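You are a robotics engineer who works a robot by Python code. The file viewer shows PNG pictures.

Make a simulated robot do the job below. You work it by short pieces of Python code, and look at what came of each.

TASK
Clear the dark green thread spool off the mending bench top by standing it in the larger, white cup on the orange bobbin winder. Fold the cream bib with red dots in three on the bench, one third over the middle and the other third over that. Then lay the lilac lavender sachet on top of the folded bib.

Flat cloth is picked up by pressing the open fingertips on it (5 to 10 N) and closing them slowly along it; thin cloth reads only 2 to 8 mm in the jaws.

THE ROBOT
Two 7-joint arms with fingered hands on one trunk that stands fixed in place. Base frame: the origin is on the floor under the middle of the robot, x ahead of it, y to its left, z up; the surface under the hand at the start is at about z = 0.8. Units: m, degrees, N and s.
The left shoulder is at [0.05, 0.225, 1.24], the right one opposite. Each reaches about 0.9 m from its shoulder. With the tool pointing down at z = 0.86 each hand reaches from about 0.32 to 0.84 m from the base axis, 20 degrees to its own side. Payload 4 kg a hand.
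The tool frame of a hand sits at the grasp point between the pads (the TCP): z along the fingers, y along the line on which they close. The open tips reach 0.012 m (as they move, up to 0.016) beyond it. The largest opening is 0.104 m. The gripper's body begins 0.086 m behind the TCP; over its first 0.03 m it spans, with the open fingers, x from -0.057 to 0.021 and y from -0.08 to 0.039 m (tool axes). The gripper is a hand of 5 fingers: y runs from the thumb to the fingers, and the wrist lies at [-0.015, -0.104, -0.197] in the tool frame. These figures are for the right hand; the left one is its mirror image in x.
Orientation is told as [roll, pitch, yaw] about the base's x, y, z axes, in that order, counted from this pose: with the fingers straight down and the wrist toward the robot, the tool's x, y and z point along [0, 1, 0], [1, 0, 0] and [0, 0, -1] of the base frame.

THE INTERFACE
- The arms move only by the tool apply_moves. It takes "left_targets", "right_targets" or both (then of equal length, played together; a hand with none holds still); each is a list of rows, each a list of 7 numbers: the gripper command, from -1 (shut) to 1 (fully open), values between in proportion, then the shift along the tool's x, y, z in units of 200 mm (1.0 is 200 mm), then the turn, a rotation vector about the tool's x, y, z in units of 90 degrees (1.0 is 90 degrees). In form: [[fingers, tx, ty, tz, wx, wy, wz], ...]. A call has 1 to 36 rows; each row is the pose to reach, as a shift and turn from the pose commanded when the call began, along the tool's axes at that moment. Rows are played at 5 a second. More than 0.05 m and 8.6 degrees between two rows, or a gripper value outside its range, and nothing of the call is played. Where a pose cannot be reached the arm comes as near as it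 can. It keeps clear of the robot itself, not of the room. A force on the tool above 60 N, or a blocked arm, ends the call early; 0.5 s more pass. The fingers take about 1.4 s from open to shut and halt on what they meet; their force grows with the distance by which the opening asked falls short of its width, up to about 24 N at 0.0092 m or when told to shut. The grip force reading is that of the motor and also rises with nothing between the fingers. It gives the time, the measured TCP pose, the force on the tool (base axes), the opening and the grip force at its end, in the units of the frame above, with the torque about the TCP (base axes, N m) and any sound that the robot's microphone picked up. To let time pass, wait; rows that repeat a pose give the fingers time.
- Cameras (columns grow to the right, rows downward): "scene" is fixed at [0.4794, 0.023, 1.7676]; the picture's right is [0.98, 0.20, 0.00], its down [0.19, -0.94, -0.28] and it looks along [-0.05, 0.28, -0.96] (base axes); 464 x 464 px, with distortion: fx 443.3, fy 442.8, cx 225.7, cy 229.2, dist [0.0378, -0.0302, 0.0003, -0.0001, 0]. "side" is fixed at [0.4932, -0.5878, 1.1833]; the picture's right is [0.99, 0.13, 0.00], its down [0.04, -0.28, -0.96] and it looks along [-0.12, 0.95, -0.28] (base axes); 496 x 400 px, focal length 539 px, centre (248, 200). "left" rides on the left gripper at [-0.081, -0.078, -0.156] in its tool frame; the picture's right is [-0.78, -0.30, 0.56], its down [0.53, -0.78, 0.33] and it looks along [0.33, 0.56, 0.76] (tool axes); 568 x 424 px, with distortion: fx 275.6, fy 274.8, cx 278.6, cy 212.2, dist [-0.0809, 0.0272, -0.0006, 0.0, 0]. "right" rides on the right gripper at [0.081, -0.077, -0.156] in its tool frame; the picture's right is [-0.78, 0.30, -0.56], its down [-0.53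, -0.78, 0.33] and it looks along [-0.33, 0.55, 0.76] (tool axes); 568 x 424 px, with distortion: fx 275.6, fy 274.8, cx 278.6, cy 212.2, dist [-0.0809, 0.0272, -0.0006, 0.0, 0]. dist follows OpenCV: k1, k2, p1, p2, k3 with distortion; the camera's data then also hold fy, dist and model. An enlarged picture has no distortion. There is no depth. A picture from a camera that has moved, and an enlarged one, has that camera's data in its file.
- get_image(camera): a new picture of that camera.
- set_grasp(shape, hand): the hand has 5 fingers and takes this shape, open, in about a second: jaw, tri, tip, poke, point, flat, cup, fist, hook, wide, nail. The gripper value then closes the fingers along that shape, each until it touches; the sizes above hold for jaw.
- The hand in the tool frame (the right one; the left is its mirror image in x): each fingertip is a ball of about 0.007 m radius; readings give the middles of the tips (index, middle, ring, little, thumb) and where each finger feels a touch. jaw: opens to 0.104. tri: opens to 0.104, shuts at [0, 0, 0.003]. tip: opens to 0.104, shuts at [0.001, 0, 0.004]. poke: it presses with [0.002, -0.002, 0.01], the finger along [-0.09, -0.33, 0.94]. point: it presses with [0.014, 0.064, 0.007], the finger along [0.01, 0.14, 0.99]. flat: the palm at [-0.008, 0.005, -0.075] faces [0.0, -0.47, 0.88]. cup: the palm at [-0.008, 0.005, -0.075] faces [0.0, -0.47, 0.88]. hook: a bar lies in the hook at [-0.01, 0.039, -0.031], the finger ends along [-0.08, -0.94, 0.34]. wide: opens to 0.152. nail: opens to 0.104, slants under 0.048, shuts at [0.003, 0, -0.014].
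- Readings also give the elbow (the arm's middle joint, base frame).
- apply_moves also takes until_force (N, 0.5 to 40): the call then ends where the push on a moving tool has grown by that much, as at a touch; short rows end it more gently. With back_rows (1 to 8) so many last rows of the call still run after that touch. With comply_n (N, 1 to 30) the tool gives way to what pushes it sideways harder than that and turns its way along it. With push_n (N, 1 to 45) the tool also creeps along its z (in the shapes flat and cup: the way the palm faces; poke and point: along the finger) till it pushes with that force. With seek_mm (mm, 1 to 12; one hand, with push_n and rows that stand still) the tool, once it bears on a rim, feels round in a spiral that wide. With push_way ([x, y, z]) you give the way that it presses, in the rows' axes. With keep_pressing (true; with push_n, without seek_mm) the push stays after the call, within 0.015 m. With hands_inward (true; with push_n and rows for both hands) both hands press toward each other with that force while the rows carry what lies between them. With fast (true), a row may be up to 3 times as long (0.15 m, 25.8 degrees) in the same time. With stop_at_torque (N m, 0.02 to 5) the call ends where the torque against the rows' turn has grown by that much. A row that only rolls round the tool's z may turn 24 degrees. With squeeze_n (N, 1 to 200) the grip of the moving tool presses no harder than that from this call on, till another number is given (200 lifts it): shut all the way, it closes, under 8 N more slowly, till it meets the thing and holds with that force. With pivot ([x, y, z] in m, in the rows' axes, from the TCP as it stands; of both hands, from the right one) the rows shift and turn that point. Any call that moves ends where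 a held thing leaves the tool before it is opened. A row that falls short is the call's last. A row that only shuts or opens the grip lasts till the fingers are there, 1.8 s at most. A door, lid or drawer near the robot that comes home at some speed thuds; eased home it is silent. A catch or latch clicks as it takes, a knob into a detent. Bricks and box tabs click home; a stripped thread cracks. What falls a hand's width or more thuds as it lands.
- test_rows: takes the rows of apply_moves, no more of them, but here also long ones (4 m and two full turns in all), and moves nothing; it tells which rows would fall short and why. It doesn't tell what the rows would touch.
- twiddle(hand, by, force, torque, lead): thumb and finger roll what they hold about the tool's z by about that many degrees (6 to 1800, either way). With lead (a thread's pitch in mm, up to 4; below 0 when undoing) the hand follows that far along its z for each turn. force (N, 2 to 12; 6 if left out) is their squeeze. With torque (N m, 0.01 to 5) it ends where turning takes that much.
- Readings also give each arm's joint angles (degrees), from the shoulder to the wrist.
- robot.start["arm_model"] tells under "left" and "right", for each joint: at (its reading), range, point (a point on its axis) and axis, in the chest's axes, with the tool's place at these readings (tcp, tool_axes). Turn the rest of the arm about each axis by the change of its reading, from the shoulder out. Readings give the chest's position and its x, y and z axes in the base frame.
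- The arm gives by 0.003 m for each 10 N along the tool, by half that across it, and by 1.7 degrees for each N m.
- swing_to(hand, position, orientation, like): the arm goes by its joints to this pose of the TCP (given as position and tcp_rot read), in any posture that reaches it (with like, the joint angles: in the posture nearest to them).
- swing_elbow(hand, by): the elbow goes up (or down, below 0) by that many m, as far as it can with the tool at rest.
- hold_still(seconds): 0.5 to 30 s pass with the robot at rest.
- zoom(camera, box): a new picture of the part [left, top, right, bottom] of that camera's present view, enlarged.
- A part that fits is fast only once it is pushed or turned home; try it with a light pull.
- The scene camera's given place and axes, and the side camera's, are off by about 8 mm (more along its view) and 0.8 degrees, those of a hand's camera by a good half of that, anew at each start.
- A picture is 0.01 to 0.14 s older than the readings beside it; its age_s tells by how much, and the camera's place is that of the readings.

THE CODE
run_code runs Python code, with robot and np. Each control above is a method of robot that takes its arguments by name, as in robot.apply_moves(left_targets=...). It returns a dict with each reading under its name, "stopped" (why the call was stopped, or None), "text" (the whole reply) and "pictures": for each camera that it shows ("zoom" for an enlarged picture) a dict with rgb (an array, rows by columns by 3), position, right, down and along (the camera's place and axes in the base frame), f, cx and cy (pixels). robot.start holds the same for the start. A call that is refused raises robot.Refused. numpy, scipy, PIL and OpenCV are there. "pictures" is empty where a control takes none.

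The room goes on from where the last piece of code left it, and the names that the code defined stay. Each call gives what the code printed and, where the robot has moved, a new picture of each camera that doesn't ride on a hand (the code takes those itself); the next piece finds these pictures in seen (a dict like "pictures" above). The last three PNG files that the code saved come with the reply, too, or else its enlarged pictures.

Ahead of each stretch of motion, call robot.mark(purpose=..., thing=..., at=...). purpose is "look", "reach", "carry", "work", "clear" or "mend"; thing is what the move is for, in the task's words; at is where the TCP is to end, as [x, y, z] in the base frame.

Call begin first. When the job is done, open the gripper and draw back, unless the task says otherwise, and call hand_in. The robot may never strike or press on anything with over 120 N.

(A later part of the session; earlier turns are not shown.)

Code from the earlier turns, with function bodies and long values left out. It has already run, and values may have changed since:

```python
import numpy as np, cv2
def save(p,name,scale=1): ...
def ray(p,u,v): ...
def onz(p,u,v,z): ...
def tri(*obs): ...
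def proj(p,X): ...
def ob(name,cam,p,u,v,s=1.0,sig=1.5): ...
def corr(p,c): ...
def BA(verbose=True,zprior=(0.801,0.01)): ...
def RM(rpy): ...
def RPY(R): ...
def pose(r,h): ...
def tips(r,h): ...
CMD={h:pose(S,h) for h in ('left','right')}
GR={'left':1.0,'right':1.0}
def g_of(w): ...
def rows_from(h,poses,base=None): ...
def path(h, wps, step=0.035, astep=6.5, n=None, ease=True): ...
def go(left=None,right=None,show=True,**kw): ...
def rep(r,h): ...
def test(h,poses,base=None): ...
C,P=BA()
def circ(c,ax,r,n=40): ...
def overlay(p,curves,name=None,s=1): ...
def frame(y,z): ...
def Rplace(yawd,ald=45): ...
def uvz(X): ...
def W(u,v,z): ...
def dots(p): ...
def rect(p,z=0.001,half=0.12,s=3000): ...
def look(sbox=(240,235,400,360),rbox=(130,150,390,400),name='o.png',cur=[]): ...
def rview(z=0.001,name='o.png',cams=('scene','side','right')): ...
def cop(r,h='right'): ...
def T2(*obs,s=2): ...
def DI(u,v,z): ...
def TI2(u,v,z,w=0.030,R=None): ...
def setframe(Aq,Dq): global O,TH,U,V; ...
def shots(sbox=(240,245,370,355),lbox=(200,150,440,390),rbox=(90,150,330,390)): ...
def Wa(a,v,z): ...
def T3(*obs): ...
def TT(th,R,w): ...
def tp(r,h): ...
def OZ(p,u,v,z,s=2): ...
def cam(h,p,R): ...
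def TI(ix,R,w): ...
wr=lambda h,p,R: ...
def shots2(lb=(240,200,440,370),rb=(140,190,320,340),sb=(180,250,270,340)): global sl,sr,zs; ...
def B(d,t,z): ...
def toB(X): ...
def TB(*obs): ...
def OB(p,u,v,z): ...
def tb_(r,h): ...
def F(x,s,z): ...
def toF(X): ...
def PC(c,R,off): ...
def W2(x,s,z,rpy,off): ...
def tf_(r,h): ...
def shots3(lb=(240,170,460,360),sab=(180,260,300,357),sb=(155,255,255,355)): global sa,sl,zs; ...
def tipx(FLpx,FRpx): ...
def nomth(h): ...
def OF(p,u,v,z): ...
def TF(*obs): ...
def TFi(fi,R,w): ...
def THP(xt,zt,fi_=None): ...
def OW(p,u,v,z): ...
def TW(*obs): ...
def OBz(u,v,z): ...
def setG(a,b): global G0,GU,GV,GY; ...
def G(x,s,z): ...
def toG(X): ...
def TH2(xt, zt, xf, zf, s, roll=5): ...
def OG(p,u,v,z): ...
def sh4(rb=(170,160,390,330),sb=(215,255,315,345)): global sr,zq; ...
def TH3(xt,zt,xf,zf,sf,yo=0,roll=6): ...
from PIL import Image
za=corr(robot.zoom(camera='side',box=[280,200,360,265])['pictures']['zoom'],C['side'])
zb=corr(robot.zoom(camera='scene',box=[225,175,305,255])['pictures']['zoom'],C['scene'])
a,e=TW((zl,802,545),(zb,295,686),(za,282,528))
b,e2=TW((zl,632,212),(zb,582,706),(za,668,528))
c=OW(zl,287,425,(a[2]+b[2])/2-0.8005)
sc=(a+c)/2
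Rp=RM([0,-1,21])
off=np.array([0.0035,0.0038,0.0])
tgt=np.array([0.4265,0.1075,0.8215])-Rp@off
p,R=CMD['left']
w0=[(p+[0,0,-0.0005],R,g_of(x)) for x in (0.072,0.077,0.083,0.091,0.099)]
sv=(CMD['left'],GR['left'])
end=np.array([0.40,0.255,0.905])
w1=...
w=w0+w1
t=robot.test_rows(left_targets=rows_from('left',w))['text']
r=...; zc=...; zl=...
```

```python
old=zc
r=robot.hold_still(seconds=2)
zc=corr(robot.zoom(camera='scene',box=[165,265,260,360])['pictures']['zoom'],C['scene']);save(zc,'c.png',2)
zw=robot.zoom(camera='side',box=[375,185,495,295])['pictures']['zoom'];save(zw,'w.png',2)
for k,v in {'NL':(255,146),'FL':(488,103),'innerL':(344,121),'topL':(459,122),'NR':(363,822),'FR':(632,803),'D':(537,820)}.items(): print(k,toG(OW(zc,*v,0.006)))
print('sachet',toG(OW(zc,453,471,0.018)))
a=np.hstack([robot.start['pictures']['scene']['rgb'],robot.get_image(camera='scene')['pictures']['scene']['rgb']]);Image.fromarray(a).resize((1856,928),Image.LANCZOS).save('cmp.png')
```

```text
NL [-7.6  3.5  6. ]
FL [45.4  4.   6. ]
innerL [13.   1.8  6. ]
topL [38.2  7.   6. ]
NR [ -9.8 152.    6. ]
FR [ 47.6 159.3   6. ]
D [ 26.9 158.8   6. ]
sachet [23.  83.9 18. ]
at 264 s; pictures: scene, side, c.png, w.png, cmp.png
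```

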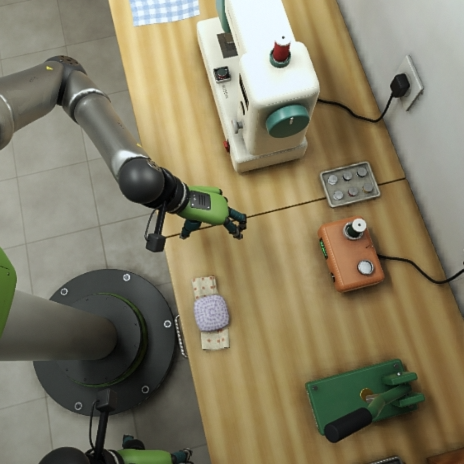

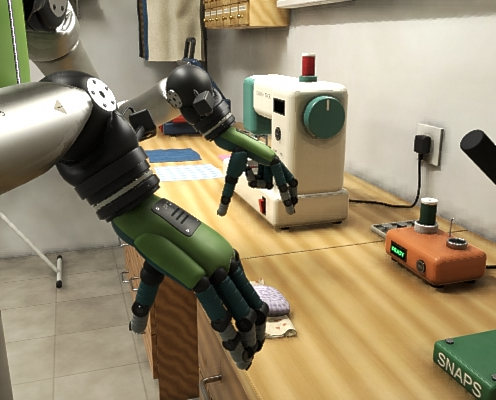

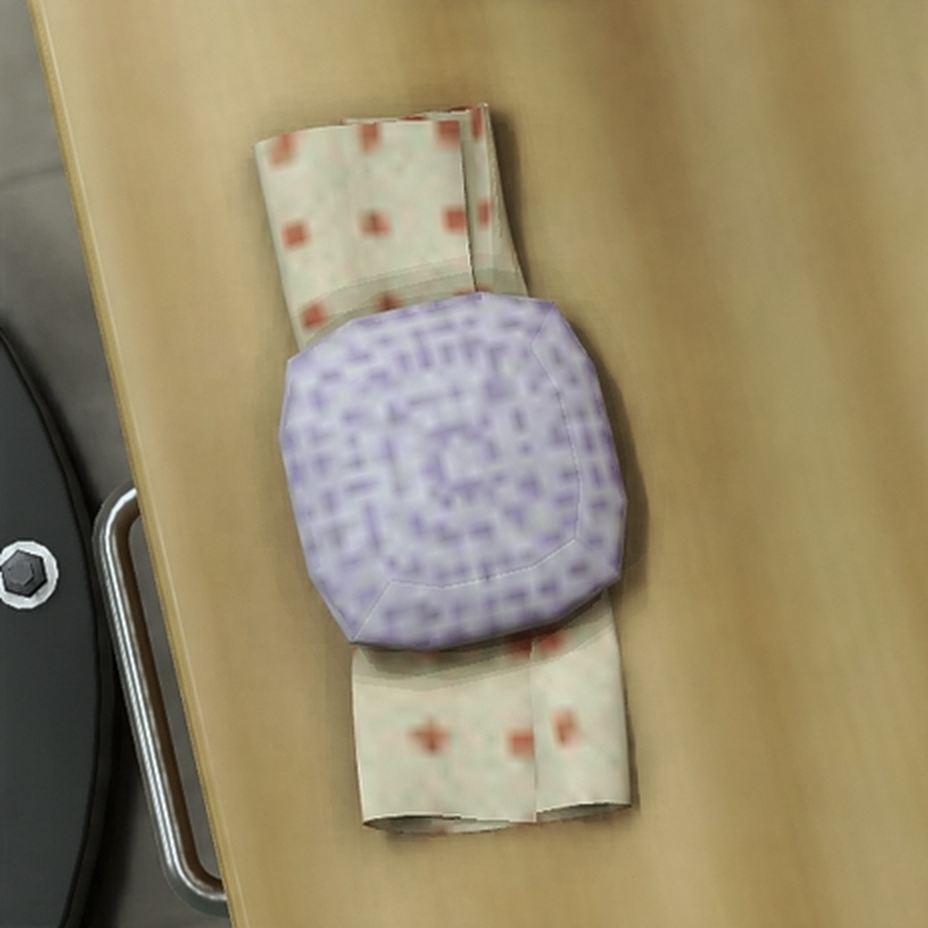

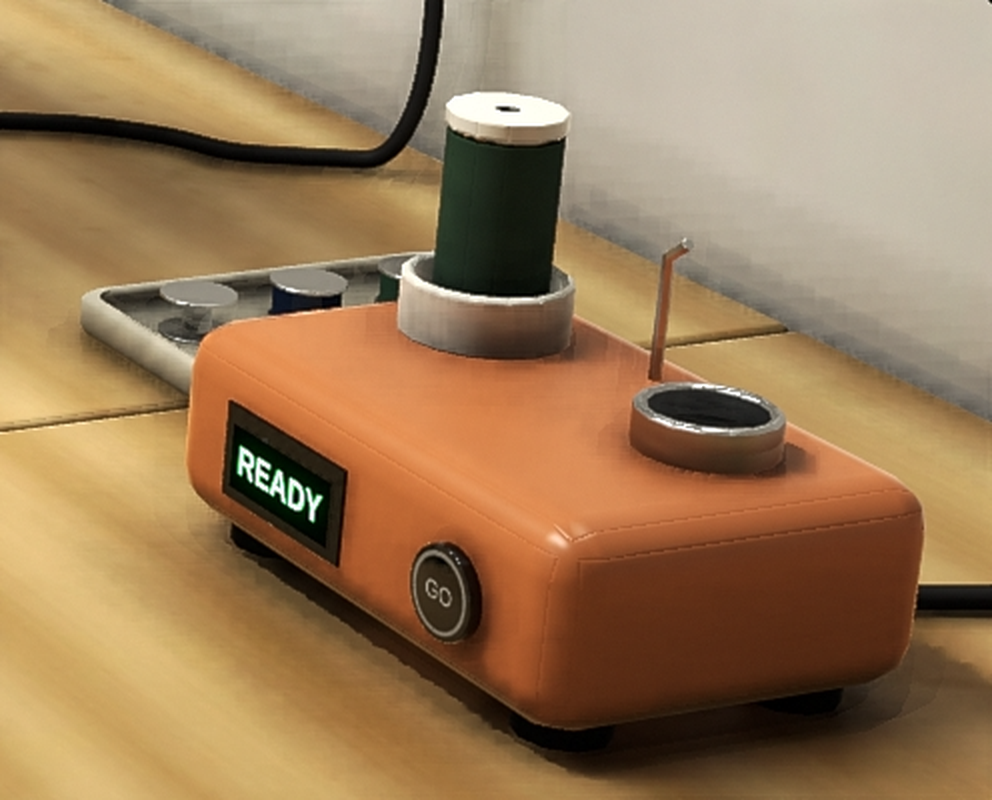

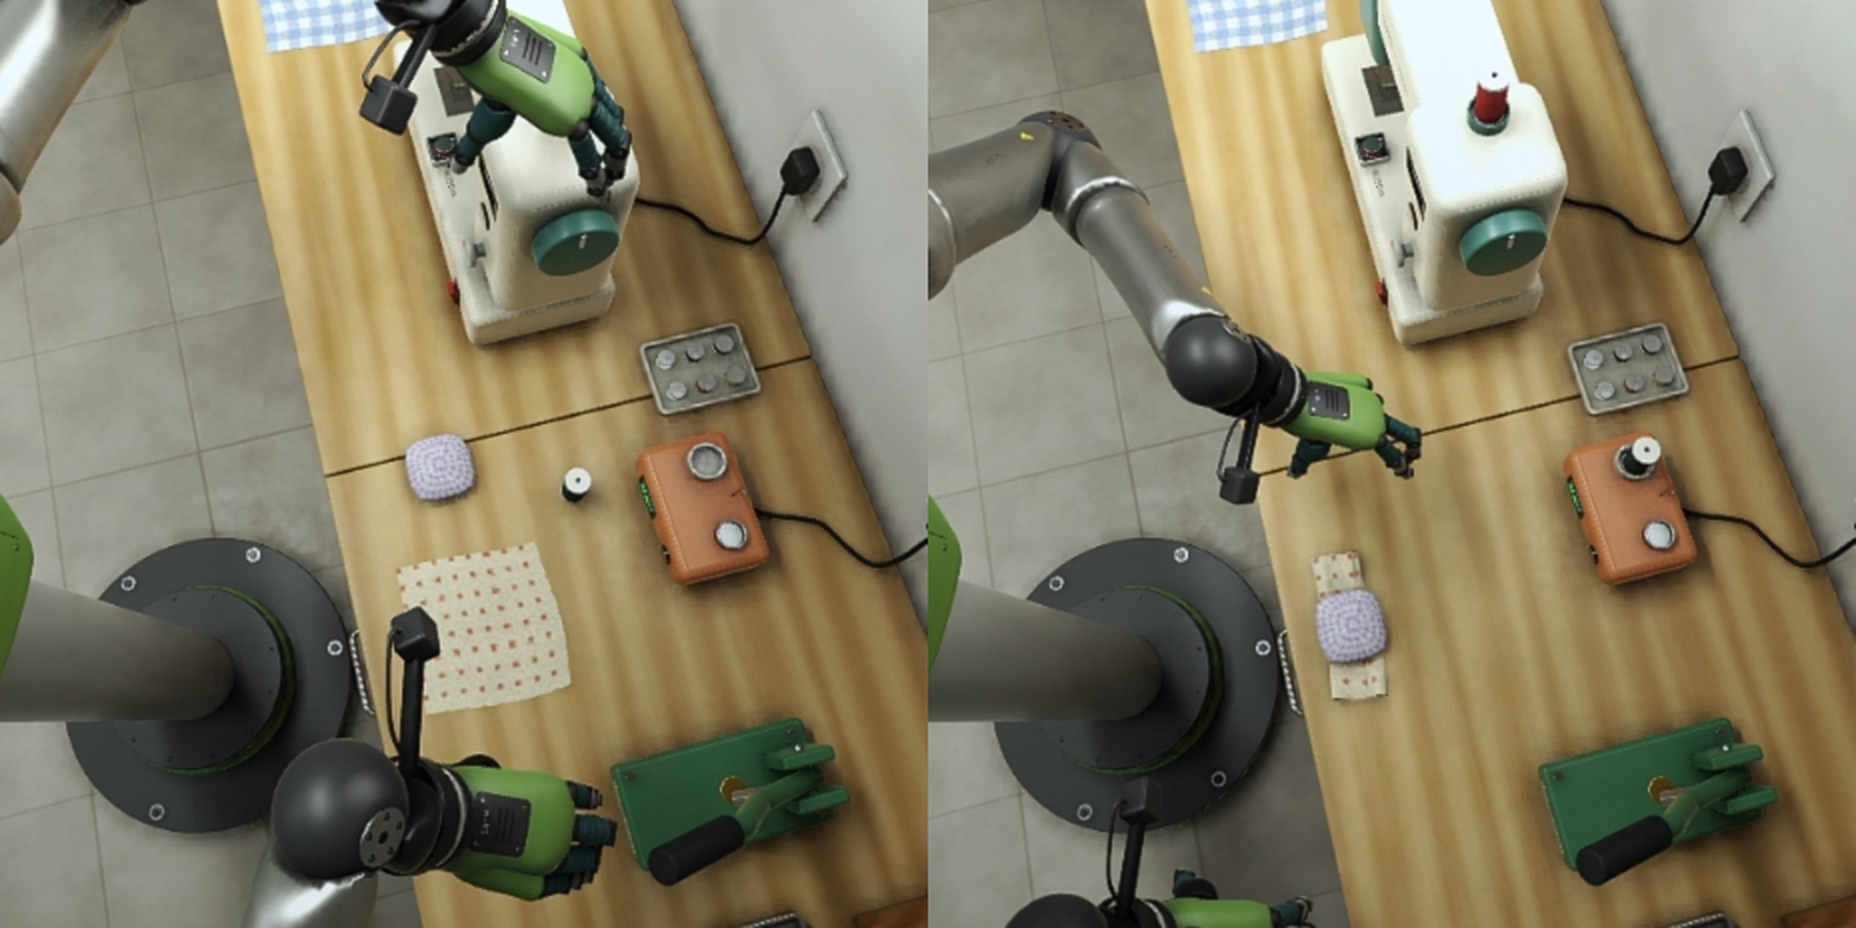

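Request:
hand_in()

```text
Handed in.
```

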